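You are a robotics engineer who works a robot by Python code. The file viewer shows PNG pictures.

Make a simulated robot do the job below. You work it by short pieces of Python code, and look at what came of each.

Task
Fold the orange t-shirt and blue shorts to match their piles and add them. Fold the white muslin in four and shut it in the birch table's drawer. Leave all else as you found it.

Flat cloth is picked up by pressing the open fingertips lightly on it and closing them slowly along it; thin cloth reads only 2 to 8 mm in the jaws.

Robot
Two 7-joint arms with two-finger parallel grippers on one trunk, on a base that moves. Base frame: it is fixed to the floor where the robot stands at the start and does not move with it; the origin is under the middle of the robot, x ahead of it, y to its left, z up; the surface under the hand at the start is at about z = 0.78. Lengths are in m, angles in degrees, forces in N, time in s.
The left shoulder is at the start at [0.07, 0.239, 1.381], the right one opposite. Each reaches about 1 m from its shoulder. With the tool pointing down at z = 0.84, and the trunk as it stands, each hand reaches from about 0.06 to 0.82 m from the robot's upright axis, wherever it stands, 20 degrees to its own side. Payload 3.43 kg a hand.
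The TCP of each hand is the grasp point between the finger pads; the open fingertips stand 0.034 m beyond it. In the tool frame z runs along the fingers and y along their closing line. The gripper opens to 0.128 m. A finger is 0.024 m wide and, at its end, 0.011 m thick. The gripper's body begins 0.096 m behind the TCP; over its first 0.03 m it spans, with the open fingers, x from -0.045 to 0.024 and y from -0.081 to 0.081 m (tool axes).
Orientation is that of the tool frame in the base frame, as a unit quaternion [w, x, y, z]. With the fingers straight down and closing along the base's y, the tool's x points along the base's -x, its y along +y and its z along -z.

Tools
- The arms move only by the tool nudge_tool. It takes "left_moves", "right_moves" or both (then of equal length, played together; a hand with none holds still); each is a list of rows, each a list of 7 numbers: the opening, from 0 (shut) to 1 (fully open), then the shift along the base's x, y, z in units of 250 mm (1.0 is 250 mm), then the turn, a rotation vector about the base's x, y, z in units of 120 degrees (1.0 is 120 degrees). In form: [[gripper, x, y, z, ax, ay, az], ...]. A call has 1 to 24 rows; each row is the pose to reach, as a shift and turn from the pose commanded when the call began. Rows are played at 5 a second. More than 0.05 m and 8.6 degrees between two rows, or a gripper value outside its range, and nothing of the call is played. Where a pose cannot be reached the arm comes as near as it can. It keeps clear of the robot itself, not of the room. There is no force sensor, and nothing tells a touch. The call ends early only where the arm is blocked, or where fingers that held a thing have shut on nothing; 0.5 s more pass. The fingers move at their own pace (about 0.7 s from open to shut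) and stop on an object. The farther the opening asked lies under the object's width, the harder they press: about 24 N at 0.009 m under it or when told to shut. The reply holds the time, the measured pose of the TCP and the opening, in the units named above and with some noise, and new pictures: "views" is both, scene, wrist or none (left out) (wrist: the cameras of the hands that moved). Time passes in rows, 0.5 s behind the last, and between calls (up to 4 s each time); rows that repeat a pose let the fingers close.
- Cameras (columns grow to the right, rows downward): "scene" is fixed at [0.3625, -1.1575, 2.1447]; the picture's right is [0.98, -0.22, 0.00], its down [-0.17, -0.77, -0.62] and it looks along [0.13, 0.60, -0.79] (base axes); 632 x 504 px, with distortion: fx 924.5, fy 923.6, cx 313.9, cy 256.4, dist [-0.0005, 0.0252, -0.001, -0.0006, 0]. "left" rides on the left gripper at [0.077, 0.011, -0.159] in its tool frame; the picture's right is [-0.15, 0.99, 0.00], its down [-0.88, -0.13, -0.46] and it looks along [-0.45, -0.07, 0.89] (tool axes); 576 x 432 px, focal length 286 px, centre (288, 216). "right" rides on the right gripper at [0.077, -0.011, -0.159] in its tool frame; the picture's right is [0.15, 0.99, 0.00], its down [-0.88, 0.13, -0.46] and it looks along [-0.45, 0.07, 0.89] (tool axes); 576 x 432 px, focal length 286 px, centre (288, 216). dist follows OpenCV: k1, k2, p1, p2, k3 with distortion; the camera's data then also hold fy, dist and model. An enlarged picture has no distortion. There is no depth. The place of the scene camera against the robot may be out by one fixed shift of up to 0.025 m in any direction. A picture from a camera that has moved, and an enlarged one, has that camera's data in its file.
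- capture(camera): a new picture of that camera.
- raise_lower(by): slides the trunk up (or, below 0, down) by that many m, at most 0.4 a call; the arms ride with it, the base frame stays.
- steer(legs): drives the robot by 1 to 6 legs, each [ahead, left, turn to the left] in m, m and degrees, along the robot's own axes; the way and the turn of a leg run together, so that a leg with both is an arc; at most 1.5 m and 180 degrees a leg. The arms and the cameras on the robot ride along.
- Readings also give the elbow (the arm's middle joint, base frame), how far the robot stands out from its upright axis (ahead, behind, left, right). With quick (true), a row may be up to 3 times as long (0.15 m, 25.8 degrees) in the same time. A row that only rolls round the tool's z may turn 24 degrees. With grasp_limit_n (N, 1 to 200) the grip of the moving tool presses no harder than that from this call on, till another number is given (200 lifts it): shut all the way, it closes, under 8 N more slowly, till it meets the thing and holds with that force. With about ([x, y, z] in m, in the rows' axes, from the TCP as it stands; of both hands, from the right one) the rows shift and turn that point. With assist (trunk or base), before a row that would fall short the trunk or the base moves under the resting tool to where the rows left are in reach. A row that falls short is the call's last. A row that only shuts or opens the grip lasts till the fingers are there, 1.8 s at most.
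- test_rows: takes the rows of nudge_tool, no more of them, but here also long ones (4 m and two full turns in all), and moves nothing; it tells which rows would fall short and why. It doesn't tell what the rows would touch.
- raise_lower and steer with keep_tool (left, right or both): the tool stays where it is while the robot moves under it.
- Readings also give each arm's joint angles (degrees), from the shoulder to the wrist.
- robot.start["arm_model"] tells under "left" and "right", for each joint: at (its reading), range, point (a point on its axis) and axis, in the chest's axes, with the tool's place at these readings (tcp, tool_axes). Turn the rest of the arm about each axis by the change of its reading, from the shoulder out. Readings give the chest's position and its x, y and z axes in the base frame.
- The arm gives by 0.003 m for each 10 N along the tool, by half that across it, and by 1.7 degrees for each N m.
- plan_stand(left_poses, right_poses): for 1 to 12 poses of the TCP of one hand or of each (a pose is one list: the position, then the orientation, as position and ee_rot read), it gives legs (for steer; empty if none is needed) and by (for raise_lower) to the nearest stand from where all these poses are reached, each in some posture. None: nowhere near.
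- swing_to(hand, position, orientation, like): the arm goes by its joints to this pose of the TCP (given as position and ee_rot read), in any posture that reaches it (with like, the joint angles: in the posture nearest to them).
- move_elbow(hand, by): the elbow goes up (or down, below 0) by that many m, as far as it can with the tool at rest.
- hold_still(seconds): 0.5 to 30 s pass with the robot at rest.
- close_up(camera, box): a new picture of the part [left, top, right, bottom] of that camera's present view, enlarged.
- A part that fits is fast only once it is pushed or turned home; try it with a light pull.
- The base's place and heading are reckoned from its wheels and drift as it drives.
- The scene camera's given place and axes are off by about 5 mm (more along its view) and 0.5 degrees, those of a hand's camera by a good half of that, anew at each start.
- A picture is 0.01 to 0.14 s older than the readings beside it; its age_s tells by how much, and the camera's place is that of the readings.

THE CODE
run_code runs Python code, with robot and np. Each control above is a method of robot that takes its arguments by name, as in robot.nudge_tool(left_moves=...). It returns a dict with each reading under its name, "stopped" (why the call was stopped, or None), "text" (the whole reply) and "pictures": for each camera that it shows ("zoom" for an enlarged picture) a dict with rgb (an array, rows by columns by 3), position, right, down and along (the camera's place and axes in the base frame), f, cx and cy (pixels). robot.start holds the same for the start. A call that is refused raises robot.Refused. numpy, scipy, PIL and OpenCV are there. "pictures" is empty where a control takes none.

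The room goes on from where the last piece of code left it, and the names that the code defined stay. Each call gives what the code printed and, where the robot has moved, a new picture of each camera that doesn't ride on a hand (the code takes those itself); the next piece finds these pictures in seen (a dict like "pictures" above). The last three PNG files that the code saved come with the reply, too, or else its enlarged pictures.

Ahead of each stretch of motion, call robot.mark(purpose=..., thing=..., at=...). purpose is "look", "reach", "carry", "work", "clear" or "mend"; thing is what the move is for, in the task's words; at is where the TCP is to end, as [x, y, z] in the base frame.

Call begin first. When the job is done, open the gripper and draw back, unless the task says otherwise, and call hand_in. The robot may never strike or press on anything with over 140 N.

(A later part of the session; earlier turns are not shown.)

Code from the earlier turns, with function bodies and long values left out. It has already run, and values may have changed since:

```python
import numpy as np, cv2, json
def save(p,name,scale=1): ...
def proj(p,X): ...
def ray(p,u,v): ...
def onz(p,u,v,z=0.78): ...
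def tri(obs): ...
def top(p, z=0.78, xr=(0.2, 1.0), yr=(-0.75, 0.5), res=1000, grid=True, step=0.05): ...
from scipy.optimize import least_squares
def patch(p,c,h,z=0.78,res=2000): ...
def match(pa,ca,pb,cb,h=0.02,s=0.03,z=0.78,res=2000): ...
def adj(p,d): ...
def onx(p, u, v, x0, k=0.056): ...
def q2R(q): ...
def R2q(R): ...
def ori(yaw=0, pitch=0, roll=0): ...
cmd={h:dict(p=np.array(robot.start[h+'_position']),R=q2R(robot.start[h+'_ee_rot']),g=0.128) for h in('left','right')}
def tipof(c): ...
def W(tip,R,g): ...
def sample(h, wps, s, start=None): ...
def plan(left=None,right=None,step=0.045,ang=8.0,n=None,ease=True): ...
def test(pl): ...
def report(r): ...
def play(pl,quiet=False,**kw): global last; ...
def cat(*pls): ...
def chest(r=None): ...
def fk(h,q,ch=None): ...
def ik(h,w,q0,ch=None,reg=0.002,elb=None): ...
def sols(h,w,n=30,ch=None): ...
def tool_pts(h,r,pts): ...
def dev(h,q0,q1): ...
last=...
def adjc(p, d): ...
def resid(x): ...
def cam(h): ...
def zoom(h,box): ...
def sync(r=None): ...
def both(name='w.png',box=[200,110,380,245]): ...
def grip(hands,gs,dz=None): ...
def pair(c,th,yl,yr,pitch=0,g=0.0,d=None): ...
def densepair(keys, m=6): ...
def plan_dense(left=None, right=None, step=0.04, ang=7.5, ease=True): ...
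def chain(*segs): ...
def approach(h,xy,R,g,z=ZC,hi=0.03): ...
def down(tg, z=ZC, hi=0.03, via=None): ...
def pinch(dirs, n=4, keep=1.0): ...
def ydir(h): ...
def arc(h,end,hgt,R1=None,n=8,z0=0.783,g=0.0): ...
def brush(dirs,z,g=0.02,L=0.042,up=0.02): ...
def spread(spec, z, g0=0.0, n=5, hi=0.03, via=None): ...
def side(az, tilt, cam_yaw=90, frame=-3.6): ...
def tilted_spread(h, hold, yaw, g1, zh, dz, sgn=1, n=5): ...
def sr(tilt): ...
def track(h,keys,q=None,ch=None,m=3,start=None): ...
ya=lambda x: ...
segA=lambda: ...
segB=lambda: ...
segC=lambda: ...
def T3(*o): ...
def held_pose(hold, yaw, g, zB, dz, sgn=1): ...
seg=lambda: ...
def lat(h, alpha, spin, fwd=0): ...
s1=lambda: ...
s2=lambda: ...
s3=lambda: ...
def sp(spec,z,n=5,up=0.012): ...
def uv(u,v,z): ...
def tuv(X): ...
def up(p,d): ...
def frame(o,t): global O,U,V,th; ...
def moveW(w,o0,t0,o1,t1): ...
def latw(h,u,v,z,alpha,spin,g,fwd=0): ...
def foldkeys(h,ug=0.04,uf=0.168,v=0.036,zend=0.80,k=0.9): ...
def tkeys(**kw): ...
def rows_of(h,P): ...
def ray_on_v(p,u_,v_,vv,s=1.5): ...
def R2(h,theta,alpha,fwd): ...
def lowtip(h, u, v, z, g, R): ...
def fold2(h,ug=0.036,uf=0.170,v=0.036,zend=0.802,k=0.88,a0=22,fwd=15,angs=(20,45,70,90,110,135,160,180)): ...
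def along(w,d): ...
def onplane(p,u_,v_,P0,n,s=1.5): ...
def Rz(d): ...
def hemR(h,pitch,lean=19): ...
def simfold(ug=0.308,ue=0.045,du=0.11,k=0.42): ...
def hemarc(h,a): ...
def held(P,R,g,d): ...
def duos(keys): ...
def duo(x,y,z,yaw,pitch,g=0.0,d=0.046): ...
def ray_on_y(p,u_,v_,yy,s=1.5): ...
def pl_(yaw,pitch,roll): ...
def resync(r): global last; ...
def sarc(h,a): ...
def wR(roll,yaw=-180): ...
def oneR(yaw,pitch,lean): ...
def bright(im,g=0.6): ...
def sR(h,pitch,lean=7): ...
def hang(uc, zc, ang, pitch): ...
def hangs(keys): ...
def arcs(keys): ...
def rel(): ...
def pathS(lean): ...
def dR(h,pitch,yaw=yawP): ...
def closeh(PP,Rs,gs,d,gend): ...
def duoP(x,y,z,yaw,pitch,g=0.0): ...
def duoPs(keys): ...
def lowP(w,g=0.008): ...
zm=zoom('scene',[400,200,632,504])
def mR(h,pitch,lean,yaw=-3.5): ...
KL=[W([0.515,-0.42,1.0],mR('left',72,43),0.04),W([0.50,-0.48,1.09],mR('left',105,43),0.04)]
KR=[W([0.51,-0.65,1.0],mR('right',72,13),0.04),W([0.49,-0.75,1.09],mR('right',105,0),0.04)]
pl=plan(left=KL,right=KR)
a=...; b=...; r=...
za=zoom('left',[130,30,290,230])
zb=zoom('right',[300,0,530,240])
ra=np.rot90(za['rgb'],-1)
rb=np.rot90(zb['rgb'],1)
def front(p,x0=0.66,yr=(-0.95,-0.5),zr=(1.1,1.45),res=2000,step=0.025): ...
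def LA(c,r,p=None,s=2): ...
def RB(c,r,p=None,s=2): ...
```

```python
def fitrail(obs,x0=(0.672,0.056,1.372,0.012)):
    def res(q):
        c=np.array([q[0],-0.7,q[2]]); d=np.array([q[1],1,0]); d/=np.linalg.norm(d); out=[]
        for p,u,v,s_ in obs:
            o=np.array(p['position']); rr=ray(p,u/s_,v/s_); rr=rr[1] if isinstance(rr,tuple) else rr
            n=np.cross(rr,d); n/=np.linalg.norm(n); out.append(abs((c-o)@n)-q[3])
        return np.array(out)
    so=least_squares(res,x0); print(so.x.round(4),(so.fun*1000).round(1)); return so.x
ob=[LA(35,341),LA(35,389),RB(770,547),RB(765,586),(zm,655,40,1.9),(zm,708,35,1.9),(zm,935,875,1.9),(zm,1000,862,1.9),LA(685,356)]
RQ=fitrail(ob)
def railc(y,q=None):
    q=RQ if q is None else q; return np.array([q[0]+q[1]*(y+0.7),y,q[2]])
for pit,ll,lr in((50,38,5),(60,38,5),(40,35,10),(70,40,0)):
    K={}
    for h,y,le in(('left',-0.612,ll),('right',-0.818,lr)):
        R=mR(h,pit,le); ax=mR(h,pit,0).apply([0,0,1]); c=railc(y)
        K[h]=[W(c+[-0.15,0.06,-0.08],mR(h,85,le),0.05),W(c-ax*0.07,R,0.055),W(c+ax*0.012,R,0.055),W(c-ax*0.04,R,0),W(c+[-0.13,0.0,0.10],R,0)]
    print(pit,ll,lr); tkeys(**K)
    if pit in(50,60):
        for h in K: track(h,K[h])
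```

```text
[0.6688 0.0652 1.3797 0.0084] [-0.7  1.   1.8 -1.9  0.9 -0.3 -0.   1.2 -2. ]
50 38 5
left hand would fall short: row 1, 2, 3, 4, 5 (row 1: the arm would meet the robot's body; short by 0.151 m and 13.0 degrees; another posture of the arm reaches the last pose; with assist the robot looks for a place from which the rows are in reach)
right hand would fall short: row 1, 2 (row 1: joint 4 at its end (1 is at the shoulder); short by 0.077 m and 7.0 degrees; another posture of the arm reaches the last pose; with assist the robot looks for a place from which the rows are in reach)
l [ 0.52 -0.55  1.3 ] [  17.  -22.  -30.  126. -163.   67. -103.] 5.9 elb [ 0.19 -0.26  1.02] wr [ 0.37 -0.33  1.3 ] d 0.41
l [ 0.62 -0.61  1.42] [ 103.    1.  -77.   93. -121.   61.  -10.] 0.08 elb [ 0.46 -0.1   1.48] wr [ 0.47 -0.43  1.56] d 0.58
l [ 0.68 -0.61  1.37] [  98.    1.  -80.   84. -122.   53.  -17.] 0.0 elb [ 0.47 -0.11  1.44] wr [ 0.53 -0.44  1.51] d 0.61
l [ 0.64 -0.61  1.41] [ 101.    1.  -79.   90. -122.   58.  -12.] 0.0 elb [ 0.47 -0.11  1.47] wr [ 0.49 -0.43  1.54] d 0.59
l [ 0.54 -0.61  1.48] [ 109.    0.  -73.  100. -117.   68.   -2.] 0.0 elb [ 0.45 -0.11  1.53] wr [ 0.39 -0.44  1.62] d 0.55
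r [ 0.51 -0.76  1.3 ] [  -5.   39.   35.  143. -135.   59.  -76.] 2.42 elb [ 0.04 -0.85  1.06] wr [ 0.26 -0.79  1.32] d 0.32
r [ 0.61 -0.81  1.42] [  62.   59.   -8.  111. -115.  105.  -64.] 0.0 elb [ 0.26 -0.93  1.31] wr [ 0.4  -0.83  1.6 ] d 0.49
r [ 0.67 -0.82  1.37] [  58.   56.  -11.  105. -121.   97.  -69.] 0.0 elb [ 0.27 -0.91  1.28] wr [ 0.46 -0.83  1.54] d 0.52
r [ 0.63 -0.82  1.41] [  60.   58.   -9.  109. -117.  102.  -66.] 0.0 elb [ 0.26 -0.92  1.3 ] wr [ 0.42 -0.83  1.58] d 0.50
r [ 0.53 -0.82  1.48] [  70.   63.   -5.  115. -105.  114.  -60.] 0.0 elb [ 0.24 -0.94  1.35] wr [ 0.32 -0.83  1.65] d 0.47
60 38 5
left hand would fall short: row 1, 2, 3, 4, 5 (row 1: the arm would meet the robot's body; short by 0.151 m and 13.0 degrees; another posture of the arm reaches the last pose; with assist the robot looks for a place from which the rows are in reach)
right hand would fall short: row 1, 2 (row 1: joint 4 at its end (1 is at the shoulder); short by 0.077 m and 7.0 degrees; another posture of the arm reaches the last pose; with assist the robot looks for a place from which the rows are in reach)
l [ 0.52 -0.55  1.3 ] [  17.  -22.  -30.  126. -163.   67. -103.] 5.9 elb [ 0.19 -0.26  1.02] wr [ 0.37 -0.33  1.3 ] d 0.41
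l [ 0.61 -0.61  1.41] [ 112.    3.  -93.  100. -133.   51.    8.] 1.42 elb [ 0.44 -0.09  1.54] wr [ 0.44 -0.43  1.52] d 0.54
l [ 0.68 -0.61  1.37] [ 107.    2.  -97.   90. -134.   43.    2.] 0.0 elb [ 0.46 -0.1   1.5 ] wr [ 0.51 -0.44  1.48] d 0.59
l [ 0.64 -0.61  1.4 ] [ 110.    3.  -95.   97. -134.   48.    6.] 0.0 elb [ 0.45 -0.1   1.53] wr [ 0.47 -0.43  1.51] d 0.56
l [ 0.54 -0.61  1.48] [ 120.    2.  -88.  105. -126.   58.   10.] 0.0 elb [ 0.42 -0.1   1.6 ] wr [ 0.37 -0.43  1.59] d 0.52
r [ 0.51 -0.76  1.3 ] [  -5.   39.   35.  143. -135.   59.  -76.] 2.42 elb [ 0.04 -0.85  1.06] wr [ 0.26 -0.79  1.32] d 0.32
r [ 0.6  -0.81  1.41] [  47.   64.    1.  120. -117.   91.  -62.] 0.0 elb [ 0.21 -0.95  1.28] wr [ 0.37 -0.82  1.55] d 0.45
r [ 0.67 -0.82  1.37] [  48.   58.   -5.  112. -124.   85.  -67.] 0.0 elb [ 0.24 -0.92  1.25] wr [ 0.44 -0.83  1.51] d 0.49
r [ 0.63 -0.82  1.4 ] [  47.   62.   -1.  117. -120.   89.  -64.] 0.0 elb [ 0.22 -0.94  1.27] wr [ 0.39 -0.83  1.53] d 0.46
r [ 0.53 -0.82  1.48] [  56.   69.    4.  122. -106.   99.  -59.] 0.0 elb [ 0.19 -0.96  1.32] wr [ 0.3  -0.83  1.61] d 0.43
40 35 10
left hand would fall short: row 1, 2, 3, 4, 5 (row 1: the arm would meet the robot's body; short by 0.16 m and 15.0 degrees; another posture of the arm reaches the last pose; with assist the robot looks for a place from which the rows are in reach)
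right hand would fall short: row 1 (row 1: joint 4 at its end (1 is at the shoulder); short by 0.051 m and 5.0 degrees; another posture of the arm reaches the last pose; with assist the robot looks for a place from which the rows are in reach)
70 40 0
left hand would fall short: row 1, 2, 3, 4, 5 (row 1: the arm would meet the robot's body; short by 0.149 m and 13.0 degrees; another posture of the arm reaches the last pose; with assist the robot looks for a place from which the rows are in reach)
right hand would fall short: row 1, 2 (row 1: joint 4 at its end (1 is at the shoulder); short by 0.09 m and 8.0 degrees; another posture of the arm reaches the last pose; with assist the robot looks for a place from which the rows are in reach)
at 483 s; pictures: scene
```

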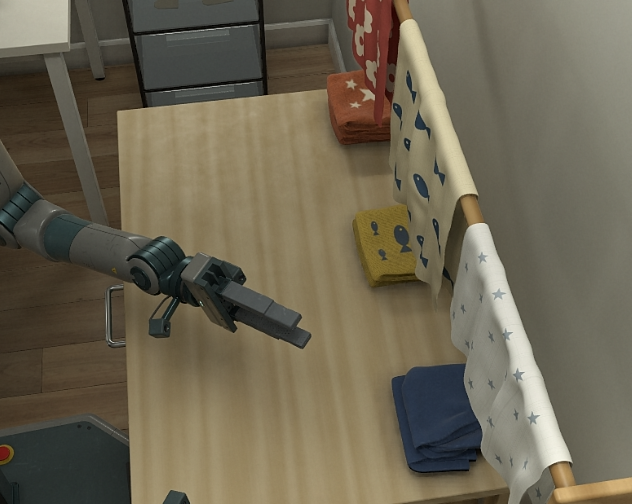

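```python
def shifted(K,dv): return {h:[dict(w,p=w['p']-np.array(dv)) for w in K[h]] for h in K}
def railkeys(pit,ll,lr):
    K={}
    for h,y,le in(('left',-0.612,ll),('right',-0.818,lr)):
        R=mR(h,pit,le); ax=mR(h,pit,0).apply([0,0,1]); c=railc(y)
        K[h]=[W(c+[-0.17,0.03 if h=='left' else 0,-0.13],mR(h,80,le+4),0.05),W(c-ax*0.07,R,0.055),W(c+ax*0.012,R,0.055),W(c-ax*0.04,R,0),W(c+[-0.13,0.0,0.09],R,0),W(c+[-0.17,0.05,-0.05],R,0),W(c+[-0.17,0.1,-0.22],R,0)]
    return K
for dv in((-0.10,-0.08,0),(-0.12,-0.12,0)):
  for pit,ll,lr in((50,36,8),):
    K=shifted(railkeys(pit,ll,lr),dv); print(dv,pit,ll,lr); tkeys(**K)
    for h in K: track(h,K[h])
```

```text
(-0.1, -0.08, 0) 50 36 8
left hand would fall short: row 1, 2, 3, 4, 5, 6, 7 (row 1: the arm would meet the robot's body; short by 0.089 m and 11.0 degrees; another posture of the arm reaches the last pose; with assist the robot looks for a place from which the rows are in reach)
l [ 0.6  -0.5   1.25] [  20.  -22.  -21.  120. -163.   69. -104.] 1.22 elb [ 0.21 -0.25  1.02] wr [ 0.42 -0.31  1.28] d 0.45
l [ 0.72 -0.53  1.42] [  72.  -17.  -22.   84. -152.   93.  -60.] 0.0 elb [ 0.44 -0.22  1.28] wr [ 0.56 -0.36  1.57] d 0.62
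l [ 0.78 -0.53  1.37] [  70.  -16.  -22.   72. -151.   82.  -67.] 0.0 elb [ 0.44 -0.22  1.27] wr [ 0.63 -0.36  1.51] d 0.66
l [ 0.74 -0.53  1.41] [  71.  -17.  -22.   80. -152.   89.  -63.] 0.0 elb [ 0.44 -0.22  1.28] wr [ 0.59 -0.36  1.55] d 0.63
l [ 0.64 -0.53  1.47] [  74.  -20.  -22.   95. -152.  104.  -53.] 0.0 elb [ 0.44 -0.24  1.3 ] wr [ 0.49 -0.36  1.61] d 0.57
l [ 0.6  -0.48  1.33] [  54.  -13.  -28.  115. -154.  105.  -53.] 0.0 elb [ 0.4  -0.19  1.16] wr [ 0.45 -0.31  1.47] d 0.47
l [ 0.6  -0.43  1.16] [  33.   -1.  -31.  120. -155.   88.  -62.] 0.0 elb [ 0.3  -0.11  1.04] wr [ 0.45 -0.26  1.3 ] d 0.45
r [ 0.59 -0.74  1.25] [   4.   38.   21.  135. -137.   60.  -79.] 0.0 elb [ 0.1  -0.83  1.05] wr [ 0.33 -0.78  1.3 ] d 0.37
r [ 0.71 -0.73  1.42] [  69.   40.  -12.  101. -130.  108.  -69.] 0.0 elb [ 0.37 -0.83  1.29] wr [ 0.5  -0.76  1.6 ] d 0.54
r [ 0.77 -0.74  1.37] [  66.   38.  -14.   93. -134.   98.  -74.] 0.0 elb [ 0.37 -0.82  1.27] wr [ 0.56 -0.76  1.54] d 0.58
r [ 0.73 -0.74  1.41] [  68.   40.  -13.   98. -132.  104.  -71.] 0.0 elb [ 0.37 -0.83  1.28] wr [ 0.52 -0.76  1.58] d 0.55
r [ 0.63 -0.74  1.47] [  74.   47.  -13.  109. -119.  114.  -60.] 0.0 elb [ 0.34 -0.87  1.33] wr [ 0.42 -0.76  1.64] d 0.50
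r [ 0.59 -0.69  1.33] [  50.   48.   -7.  130. -123.  108.  -51.] 0.0 elb [ 0.29 -0.88  1.22] wr [ 0.38 -0.71  1.5 ] d 0.39
r [ 0.59 -0.64  1.16] [  25.   43.  -11.  136. -144.   93.  -51.] 0.0 elb [ 0.21 -0.85  1.11] wr [ 0.38 -0.66  1.33] d 0.36
(-0.12, -0.12, 0) 50 36 8
every row is in reach
l [ 0.62 -0.46  1.25] [  26.   -9.  -26.  121. -162.   66.  -90.] 0.0 elb [ 0.26 -0.17  1.02] wr [ 0.43 -0.28  1.29] d 0.44
l [ 0.74 -0.49  1.42] [  70.  -20.  -11.   84. -157.   97.  -71.] 0.0 elb [ 0.43 -0.24  1.27] wr [ 0.58 -0.32  1.57] d 0.62
l [ 0.8  -0.49  1.37] [  69.  -19.  -10.   72. -157.   85.  -77.] 0.0 elb [ 0.43 -0.23  1.27] wr [ 0.65 -0.32  1.51] d 0.66
l [ 0.76 -0.49  1.41] [  69.  -20.  -11.   80. -157.   93.  -73.] 0.0 elb [ 0.43 -0.23  1.27] wr [ 0.61 -0.32  1.55] d 0.63
l [ 0.66 -0.49  1.47] [  72.  -22.  -13.   95. -157.  108.  -63.] 0.0 elb [ 0.43 -0.25  1.29] wr [ 0.51 -0.32  1.61] d 0.57
l [ 0.62 -0.44  1.33] [  51.  -16.  -18.  115. -157.  109.  -65.] 0.0 elb [ 0.38 -0.21  1.15] wr [ 0.47 -0.27  1.47] d 0.47
l [ 0.62 -0.39  1.16] [  30.   -7.  -18.  119. -155.   92.  -75.] 0.0 elb [ 0.28 -0.14  1.03] wr [ 0.47 -0.22  1.3 ] d 0.45
r [ 0.61 -0.7   1.25] [  11.   30.   16.  135. -143.   66.  -81.] 0.0 elb [ 0.15 -0.79  1.03] wr [ 0.35 -0.74  1.3 ] d 0.36
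r [ 0.73 -0.69  1.42] [  70.   32.   -9.  100. -138.  112.  -71.] 0.0 elb [ 0.4  -0.78  1.29] wr [ 0.52 -0.72  1.6 ] d 0.54
r [ 0.79 -0.7   1.37] [  66.   30.  -12.   91. -142.  101.  -76.] 0.0 elb [ 0.4  -0.77  1.26] wr [ 0.58 -0.72  1.54] d 0.58
r [ 0.75 -0.7   1.41] [  68.   31.  -10.   97. -140.  108.  -73.] 0.0 elb [ 0.4  -0.78  1.28] wr [ 0.54 -0.72  1.58] d 0.56
r [ 0.65 -0.7   1.47] [  76.   43.  -17.  109. -122.  114.  -57.] 0.0 elb [ 0.36 -0.85  1.34] wr [ 0.44 -0.72  1.64] d 0.50
r [ 0.61 -0.65  1.33] [  55.   44.  -14.  130. -127.  109.  -47.] 0.0 elb [ 0.32 -0.85  1.23] wr [ 0.4  -0.67  1.5 ] d 0.39
r [ 0.61 -0.6   1.16] [  32.   41.  -21.  134. -148.   94.  -46.] 0.0 elb [ 0.25 -0.83  1.12] wr [ 0.4  -0.62  1.33] d 0.37
at 483 s; pictures: scene
```

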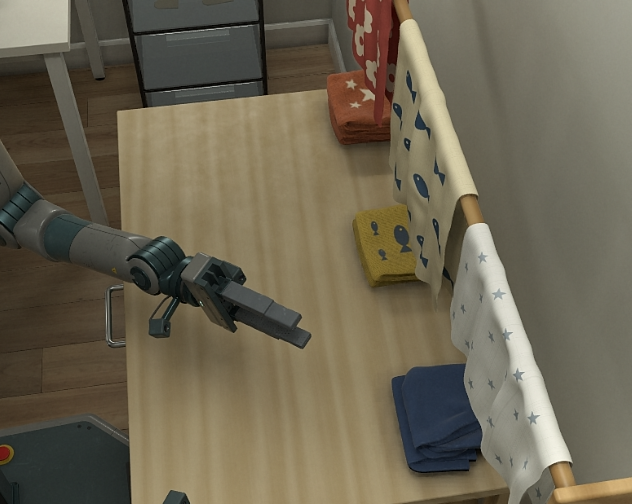

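```python
s_before=cam('scene')
robot.mark(purpose='reach',thing='white muslin',at=cmd['right']['p'].round(3).tolist())
r=robot.steer(legs=[[-0.13,-0.11,0]],keep_tool='both'); print(r['text']); resync(r)
a2=cam('left');b2=cam('right');s=cam('scene')
save(np.hstack([np.rot90(a2['rgb'],-1),np.rot90(b2['rgb'],1)]),'w.png',1.2)
```

```text
t: 487.4
left_position: [0.4776, -0.4568, 1.0827]
left_ee_rot: [-0.343, 0.176, -0.611, 0.692]
left_finger_gap: 0.04
left_joint angles: [20.3, 23.3, -45.8, 102.5, -147.4, -1.7, -102.0]
left_elbow: [0.08, -0.048, 1.012]
right_position: [0.4562, -0.7503, 1.0816]
right_ee_rot: [0.577, 0.445, 0.419, 0.542]
right_finger_gap: 0.0394
right_joint angles: [-7.2, 3.5, 6.8, 114.3, -146.2, 3.0, -118.9]
right_elbow: [-0.104, -0.705, 0.953]
trunk travel left (down, up): [-0.861, 0.079]
robot x, y, heading: [-0.1543, -0.4313, -0.4]
stands out: [0.67, 0.3, 0.47, 0.36]
chest position: [-0.1485, -0.4356, 1.3808]
chest axes: [[1.0, -0.001, -0.0027], [0.001, 1.0, 0.0002], [0.0027, -0.0002, 1.0]]
at 487 s; pictures: scene, w.png
```

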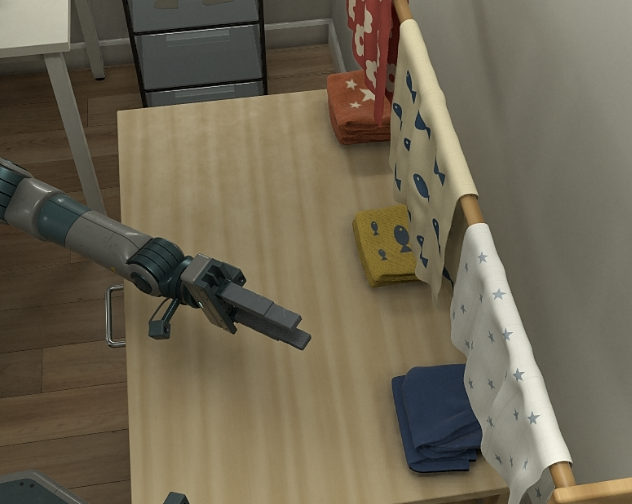

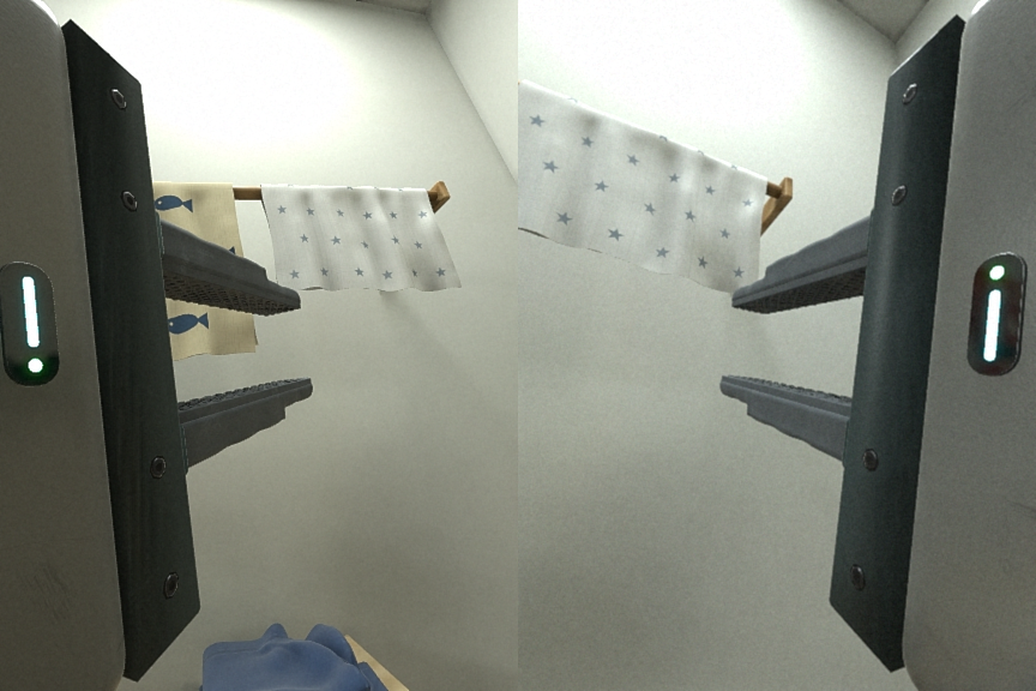

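```python
PIT=50; LM={'left':36,'right':8}; YM={'left':-0.612,'right':-0.818}
axm=mR('left',PIT,0).apply([0,0,1])
K={}
for h in LM:
    c=railc(YM[h]); R=mR(h,PIT,LM[h])
    K[h]=[W(c+[-0.155,0.05 if h=='left' else 0.02,-0.13],mR(h,80,LM[h]+(5 if h=='left' else -2)),0.05),W(c+[-0.105,0.01,0.02],mR(h,56,LM[h]),0.055),W(c-axm*0.04,R,0.055)]
pl=plan(**K); r=test(pl)
if 'every row' in r['text']:
    robot.mark(purpose='reach',thing='white muslin',at=pl['right'][-1]['p'].round(3).tolist())
    r=play(pl)
    a=cam('left');b=cam('right');s=cam('scene')
    save(np.hstack([np.rot90(a['rgb'],-1),np.rot90(b['rgb'],1)]),'w.png',1.8)
```

```text
12 rows: every row is in reach
left tip [ 0.6439 -0.6111  1.406 ] err mm [ 0.  -0.9  0.6] deg 0.3 gap 0.0559 elbow [0.334, -0.267, 1.299] q [74.9, -7.2, -29.9, 78.8, -140.1, 83.3, -58.3]
right tip [ 0.6299 -0.8175  1.406 ] err mm [-0.7 -1.4  0.4] deg 0.3 gap 0.0554 elbow [0.251, -0.934, 1.3] q [71.2, 38.6, -19.7, 96.7, -131.6, 100.7, -66.6]
t 490.6 stopped None chest [-0.1459, -0.4376, 1.3809]
at 491 s; pictures: scene, w.png
```

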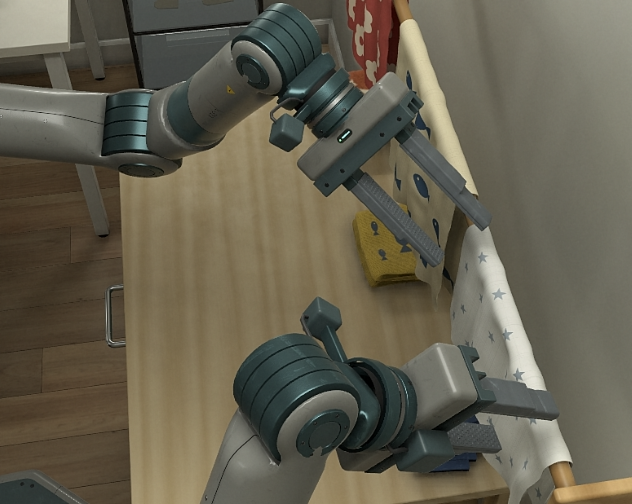

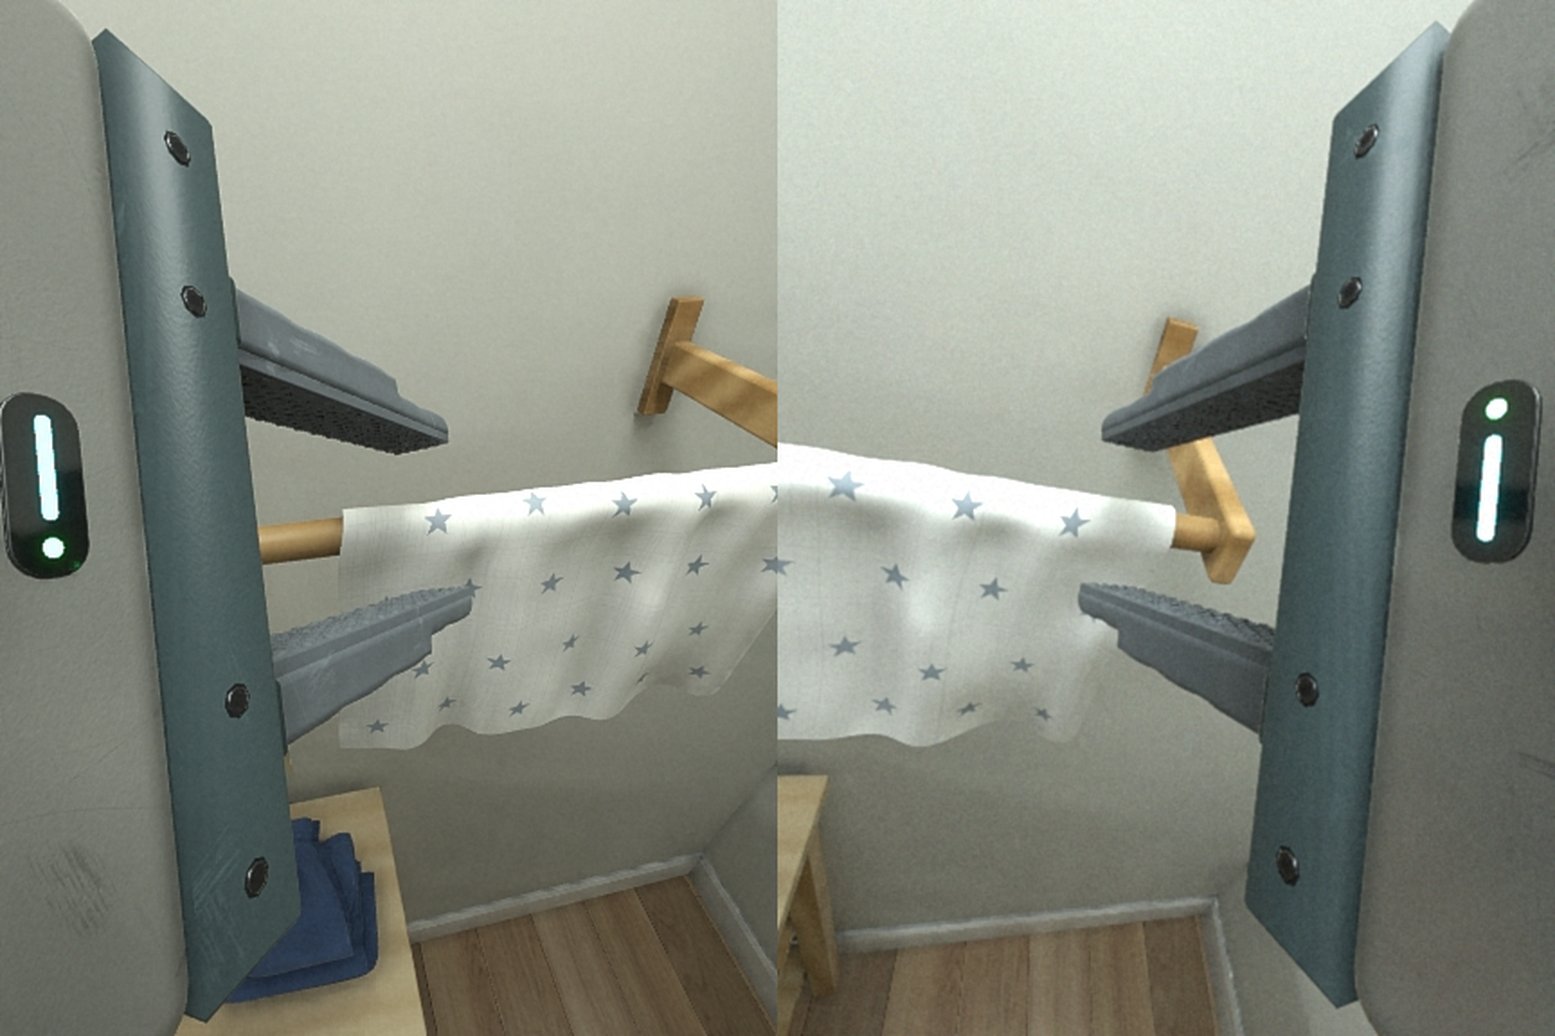

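```python
za=zoom('left',[215,140,375,300]); zb=zoom('right',[200,140,360,280])
save(np.rot90(za['rgb'],-1),'a.png',2); save(np.rot90(zb['rgb'],1),'b.png',2)
zm=zoom('scene',[420,160,632,504]); save(zm,'z.png',1.9)
```

```text
at 491 s; pictures: a.png, b.png, z.png
```

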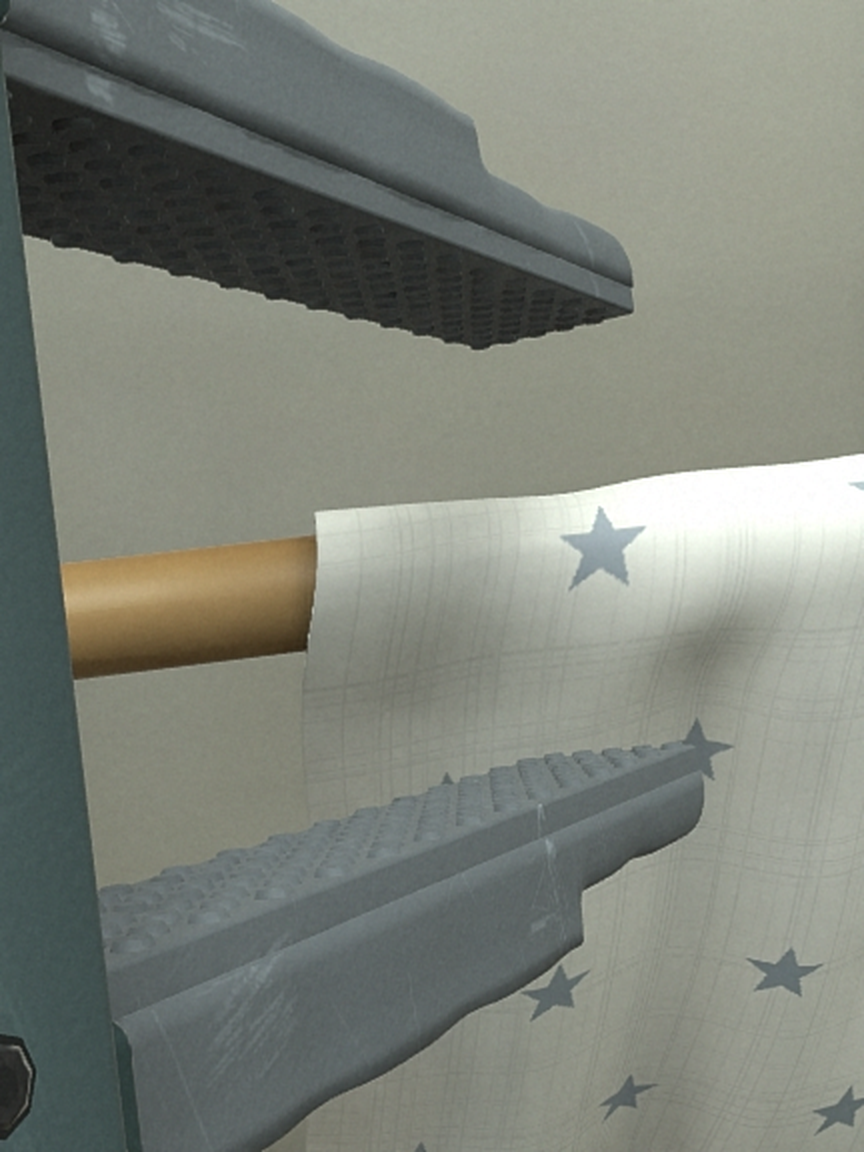

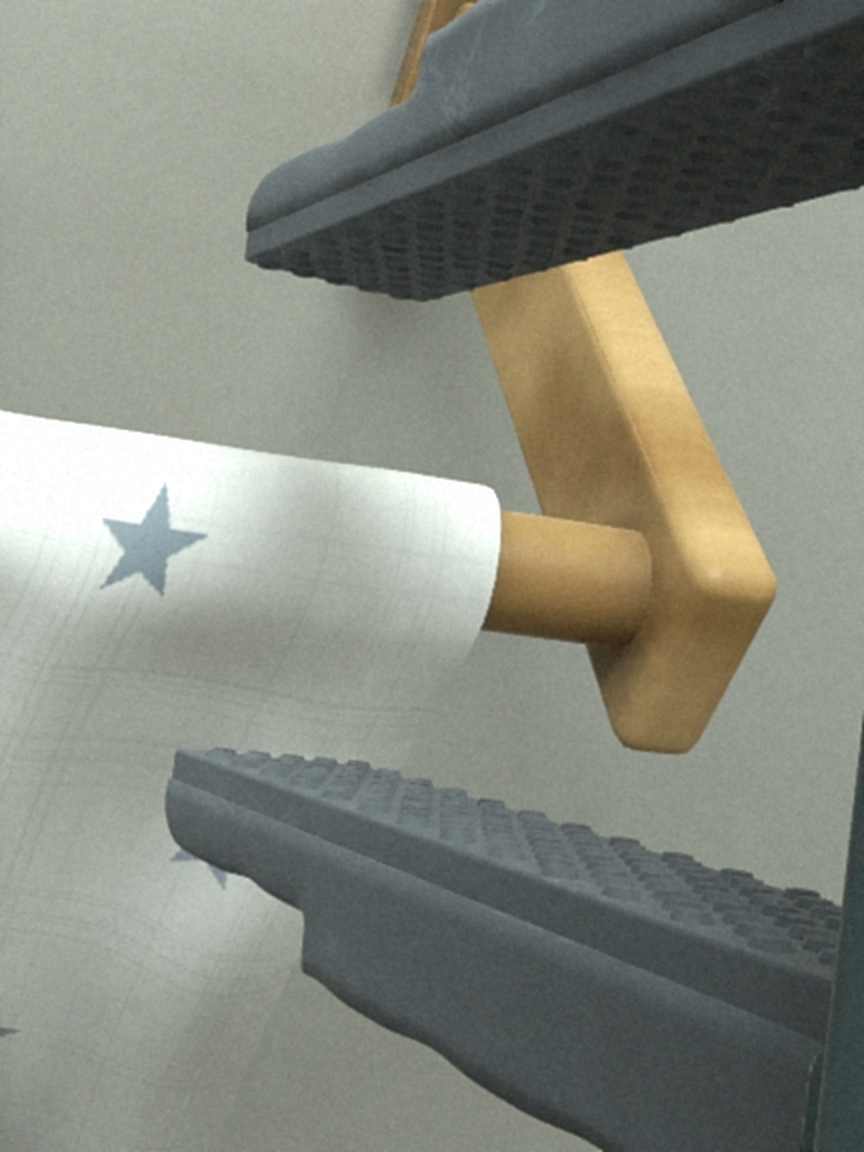

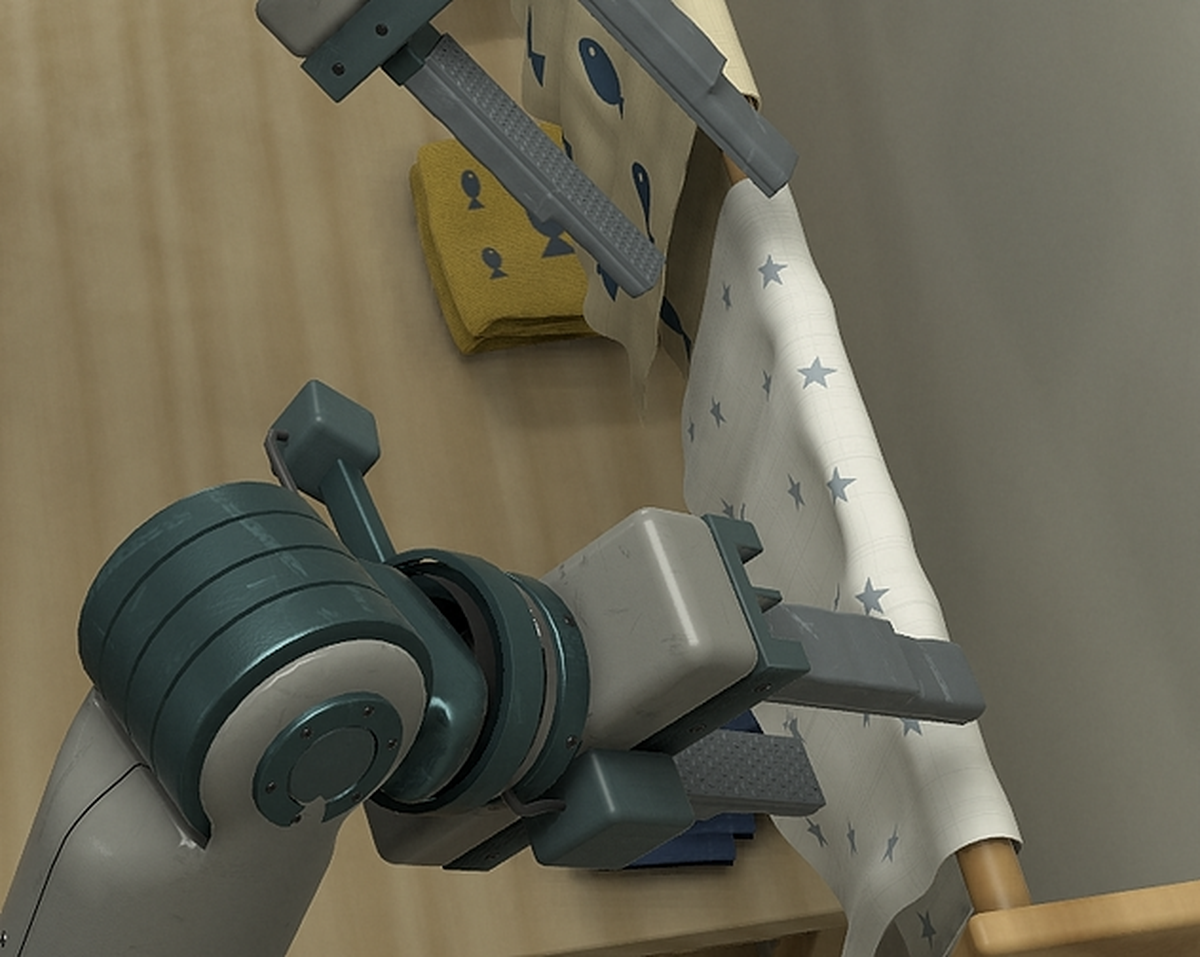

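```python
def toolf(h,X):
    p=np.array(last[h+'_position']);R=q2R(last[h+'_ee_rot']); return R.inv().apply(np.array(X)-p)
def hit_toolz(h,o,z):
    p,u,v,s_=o; d=ray(p,u/s_,v/s_); R=q2R(last[h+'_ee_rot']); o_=toolf(h,p['position']); d_=R.inv().apply(d); return o_+d_*(z-o_[2])/d_[2]
print('left pads',hit_toolz('left',LA(633,312),0.034).round(4),hit_toolz('left',LA(699,745),0.034).round(4))
print('right pads',hit_toolz('right',RB(246,262),0.034).round(4),hit_toolz('right',RB(176,751),0.034).round(4))
ob2=[LA(310,537),LA(303,652),LA(65,564),LA(75,678),RB(510,512),RB(485,630),RB(635,531),RB(600,643),(zm,962,885,1.9),(zm,1022,875,1.9)]
RQ2=fitrail(ob2); RQ3=fitrail(ob2+ob)
for h in LM:
    for q in(RQ,RQ2,RQ3): print(h,toolf(h,railc(YM[h],q)).round(4))
# cloth edges along the rail
def on_rail(o,q):
    p,u,v,s_=o; d=ray(p,u/s_,v/s_); c=railc(-0.7,q); e=np.array([q[1],1,0]); e/=np.linalg.norm(e)
    t=np.linalg.lstsq(np.c_[d,-e],c-p['position'],rcond=None)[0]; return (c+e*t[1]).round(4)
print(on_rail(LA(316,515),RQ3),on_rail(RB(490,487),RQ3),on_rail(RB(645,560),RQ3))
```

```text
left pads [ 0.013  -0.0283  0.034 ] [0.0136 0.0288 0.034 ]
right pads [0.0113 0.0293 0.034 ] [ 0.0115 -0.0273  0.034 ]
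[0.6674 0.0596 1.3805 0.0088] [-0.3  0.2  0.1 -0.4 -0.1 -0.  -0.1 -0.3  0.5  0.4]
[0.6687 0.0636 1.3796 0.0087] [-0.5  0.8 -0.1  0.2  0.4 -0.2  0.5 -0.5  0.9  0.3 -1.1  0.9  1.7 -2.4
  0.2 -0.1 -0.2  0.9 -2. ]
left [-0.0247  0.0004  0.066 ]
left [-0.0235  0.001   0.0645]
left [-0.0246  0.0007  0.0659]
right [-0.0044 -0.0002  0.0746]
right [-0.0043 -0.0001  0.0735]
right [-0.0044 -0.0003  0.0747]
[ 0.6761 -0.5826  1.3796] [ 0.6588 -0.8558  1.3796] [ 0.6571 -0.882   1.3796]
at 491 s; pictures: none, as the robot has not moved
```

```python
YM={'left':-0.619,'right':-0.828}
RM={h:mR(h,PIT,LM[h]) for h in LM}
CM={h:railc(YM[h],RQ2) for h in LM}
CM['left']=CM['left']+RM['left'].apply([0,-0.0003,0]); CM['right']=CM['right']+RM['right'].apply([0,-0.001,0])
pl=plan(**{h:[W(CM[h]-axm*0.022,RM[h],0.042),W(CM[h]-axm*0.004,RM[h],0.037),W(CM[h]+axm*0.010,RM[h],0.036)] for h in LM},step=0.015)
r=test(pl)
if 'every row' in r['text']:
    robot.mark(purpose='reach',thing='white muslin',at=pl['right'][-1]['p'].round(3).tolist())
    r=play(pl,quiet=True)
    r=play({h:[W(CM[h]+axm*0.010,RM[h],0.0)] for h in LM},grasp_limit_n=12)
    za=zoom('left',[215,140,375,300]); zb=zoom('right',[200,140,360,280])
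    save(np.hstack([np.rot90(za['rgb'],-1),np.rot90(zb['rgb'],1)]),'w.png',1.7)
    zm=zoom('scene',[420,160,632,504]); save(zm,'z.png',1.6)
```

```text
5 rows: every row is in reach
left tip [ 0.6788 -0.6204  1.3745] err mm [-1.1 -0.9  0.4] deg 0.4 gap 0.02 elbow [0.332, -0.272, 1.297] q [74.7, -7.9, -31.1, 70.8, -139.7, 76.7, -62.5]
right tip [ 0.6657 -0.829   1.374 ] err mm [-1.1 -0.7  0.7] deg 0.3 gap 0.0216 elbow [0.2501, -0.931, 1.289] q [69.4, 38.2, -21.1, 90.8, -133.0, 94.1, -70.4]
t 494.4 stopped None chest [-0.1458, -0.4377, 1.3809]
at 495 s; pictures: scene, w.png, z.png
```

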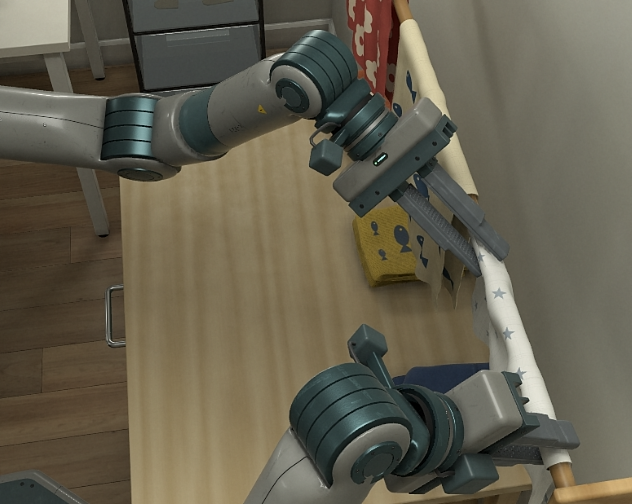

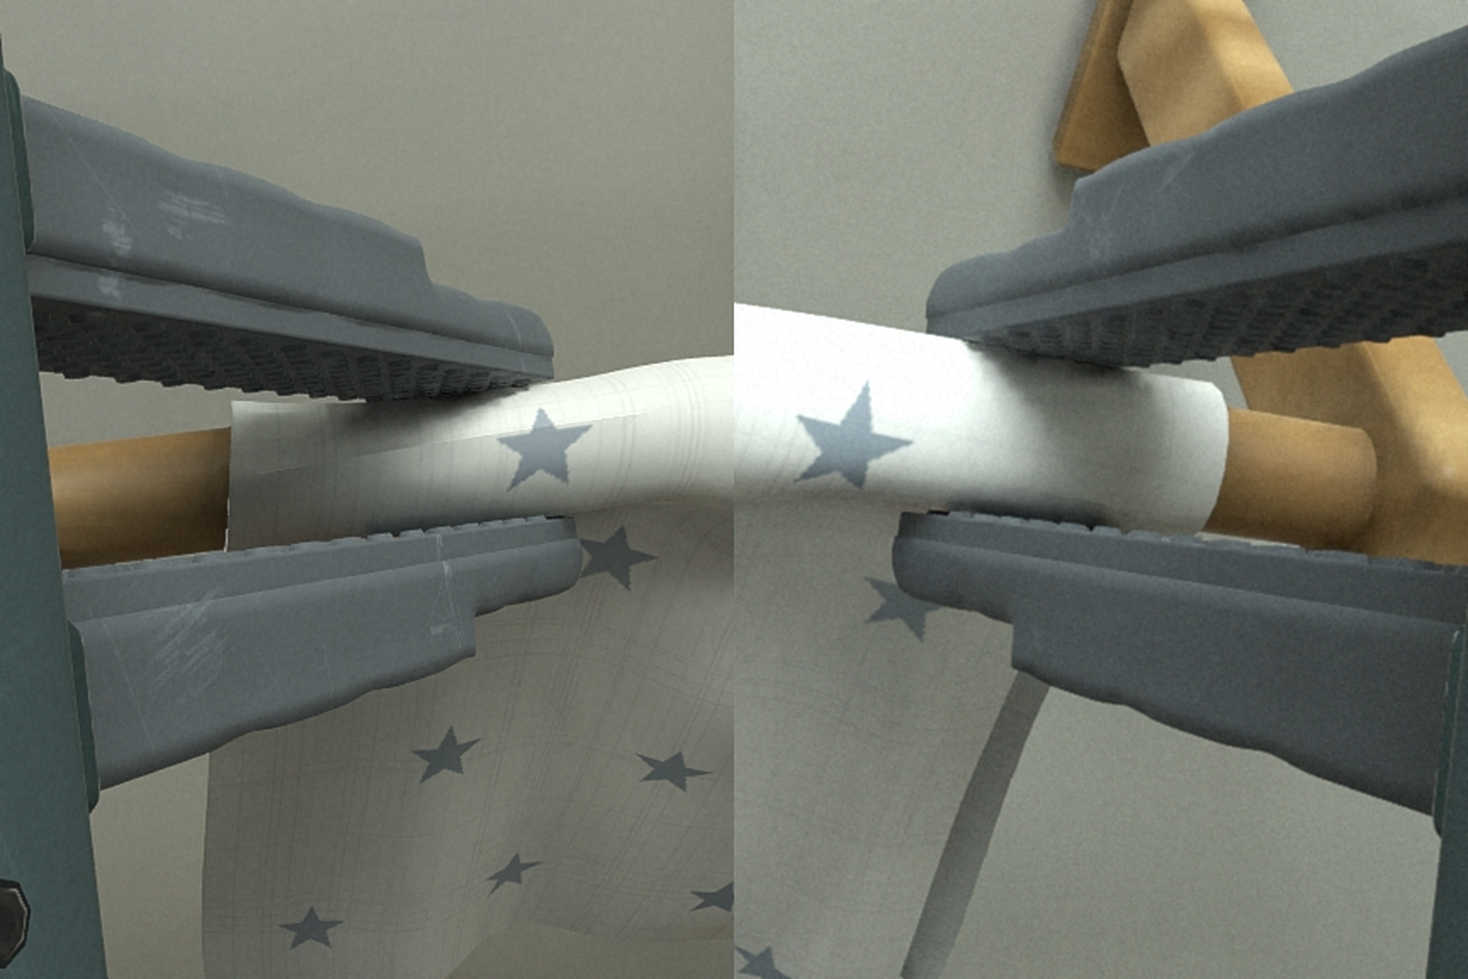

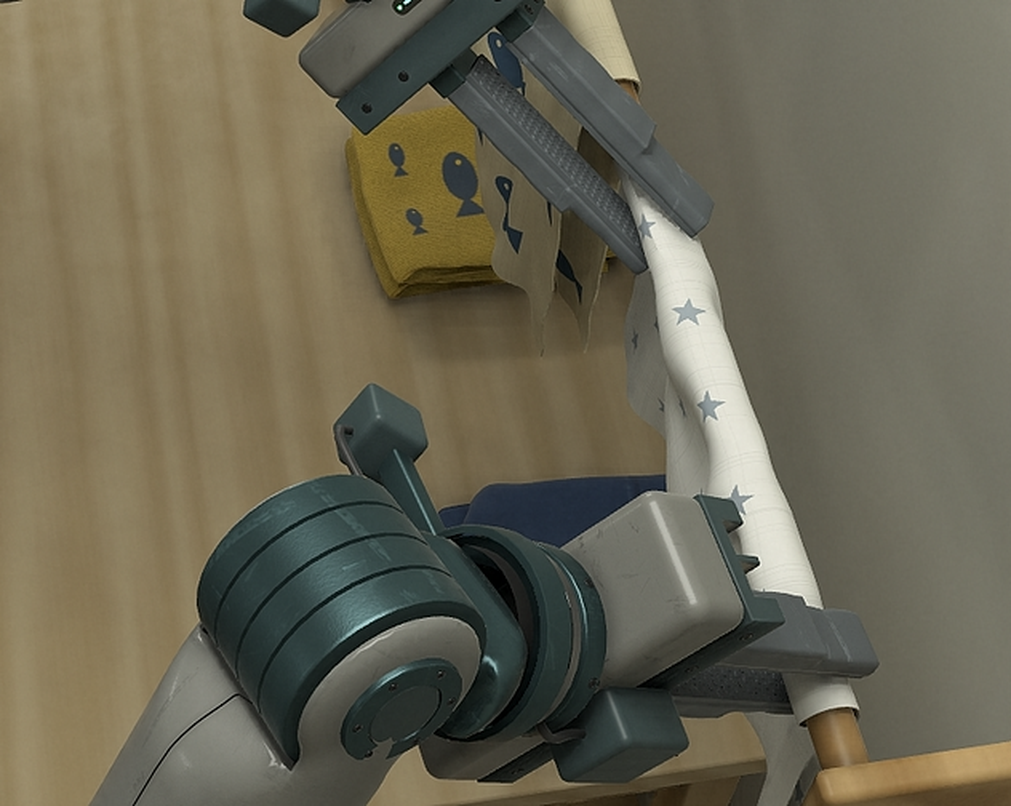

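```python
ds=[0.006,0.002,-0.002,-0.005,-0.008,-0.011,-0.014,-0.018,-0.024,-0.032]
pl={h:[W(CM[h]+axm*d_,RM[h],0.0) for d_ in ds] for h in LM}
robot.mark(purpose='work',thing='white muslin',at=pl['right'][-1]['p'].round(3).tolist())
r=play(pl)
za=zoom('left',[215,140,375,300]); zb=zoom('right',[200,140,360,280])
save(np.hstack([np.rot90(za['rgb'],-1),np.rot90(zb['rgb'],1)]),'w.png',1.7)
zm=zoom('scene',[420,160,632,504]); save(zm,'z.png',1.6)
```

```text
left tip [ 0.6477 -0.6182  1.4016] err mm [-0.2 -0.7  0.5] deg 0.3 gap 0.0022 elbow [0.335, -0.267, 1.302] q [75.6, -7.1, -31.6, 77.5, -139.6, 81.8, -57.8]
right tip [ 0.6342 -0.8274  1.4006] err mm [-0.5 -1.   0.3] deg 0.4 gap 0.0124 elbow [0.247, -0.938, 1.298] q [70.9, 39.3, -19.7, 95.7, -131.2, 99.4, -67.5]
t 497.4 stopped None chest [-0.1453, -0.4379, 1.38]
at 499 s; pictures: scene, w.png, z.png
```

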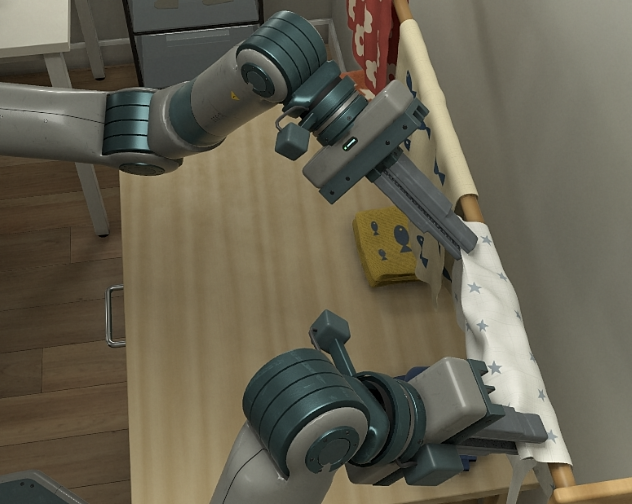

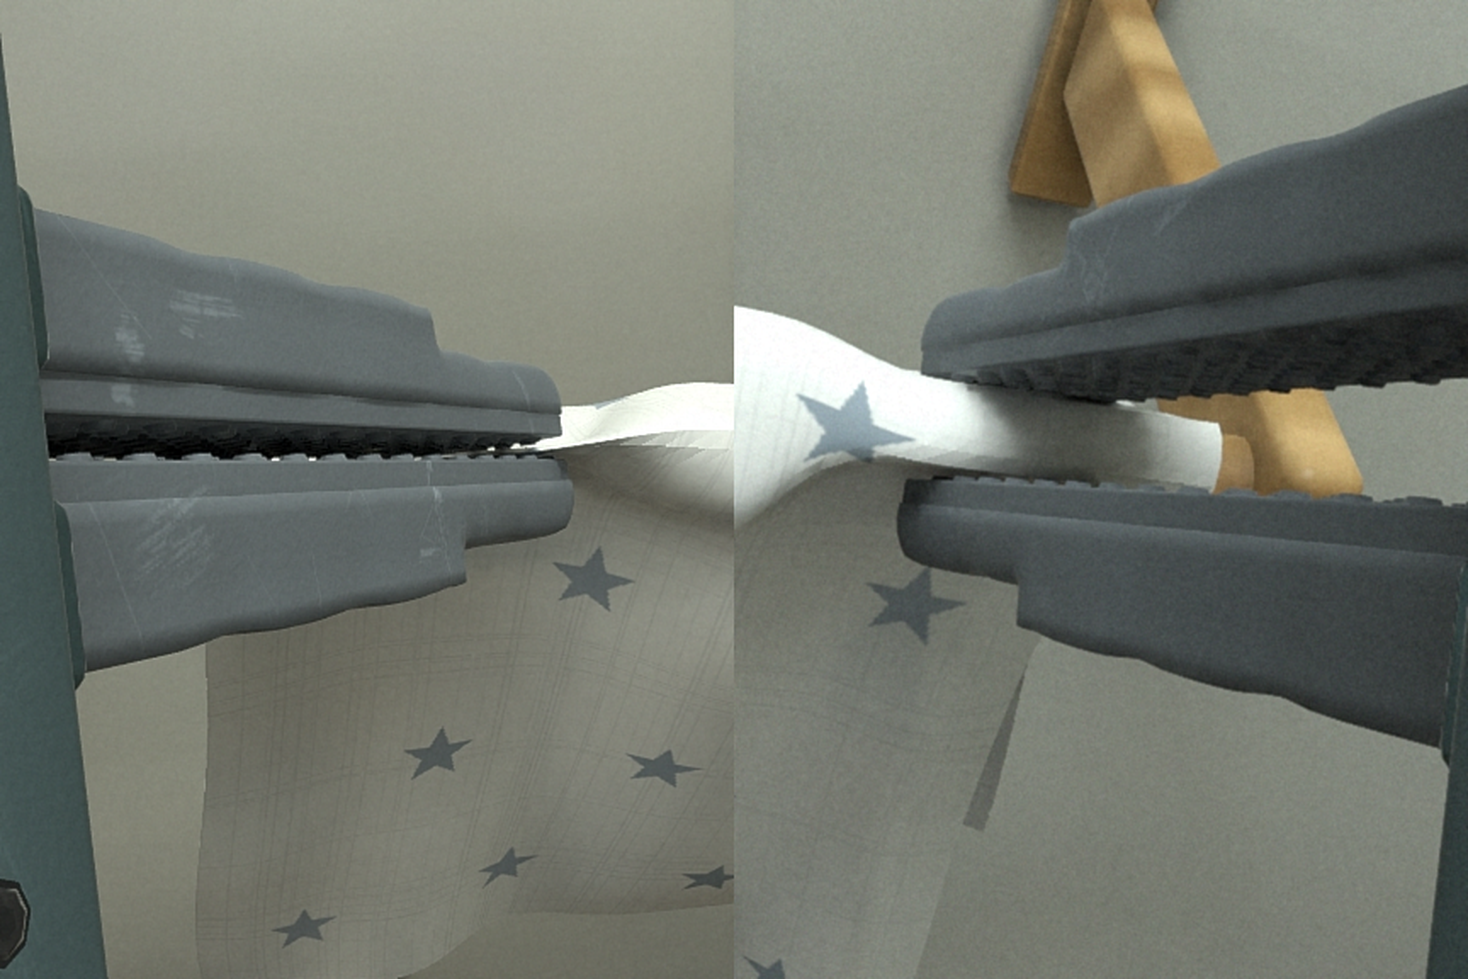

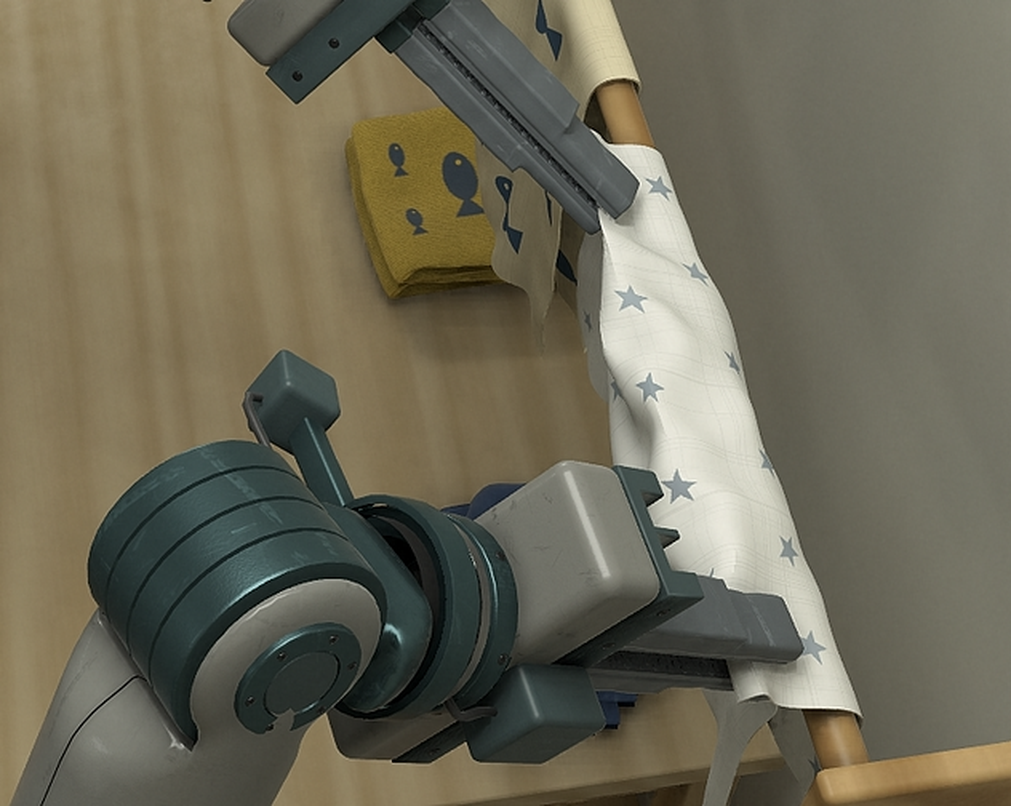

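```python
r=play({'right':[dict(cmd['right'])]},grasp_limit_n=200)
za=zoom('left',[215,140,375,300]); zb=zoom('right',[200,140,360,280])
save(np.hstack([np.rot90(za['rgb'],-1),np.rot90(zb['rgb'],1)]),'w.png',1.4)
```

```text
left tip [ 0.6476 -0.6181  1.4017] err mm [-0.3 -0.6  0.6] deg 0.2 gap 0.0022 elbow [0.335, -0.267, 1.302] q [75.6, -7.1, -31.6, 77.5, -139.7, 81.8, -57.8]
right tip [ 0.6338 -0.8274  1.4007] err mm [-0.8 -0.9  0.5] deg 0.2 gap 0.0111 elbow [0.247, -0.938, 1.3] q [71.1, 39.4, -19.9, 95.6, -131.3, 99.7, -67.6]
t 500.3 stopped None chest [-0.1454, -0.4378, 1.38]
at 500 s; pictures: scene, w.png
```

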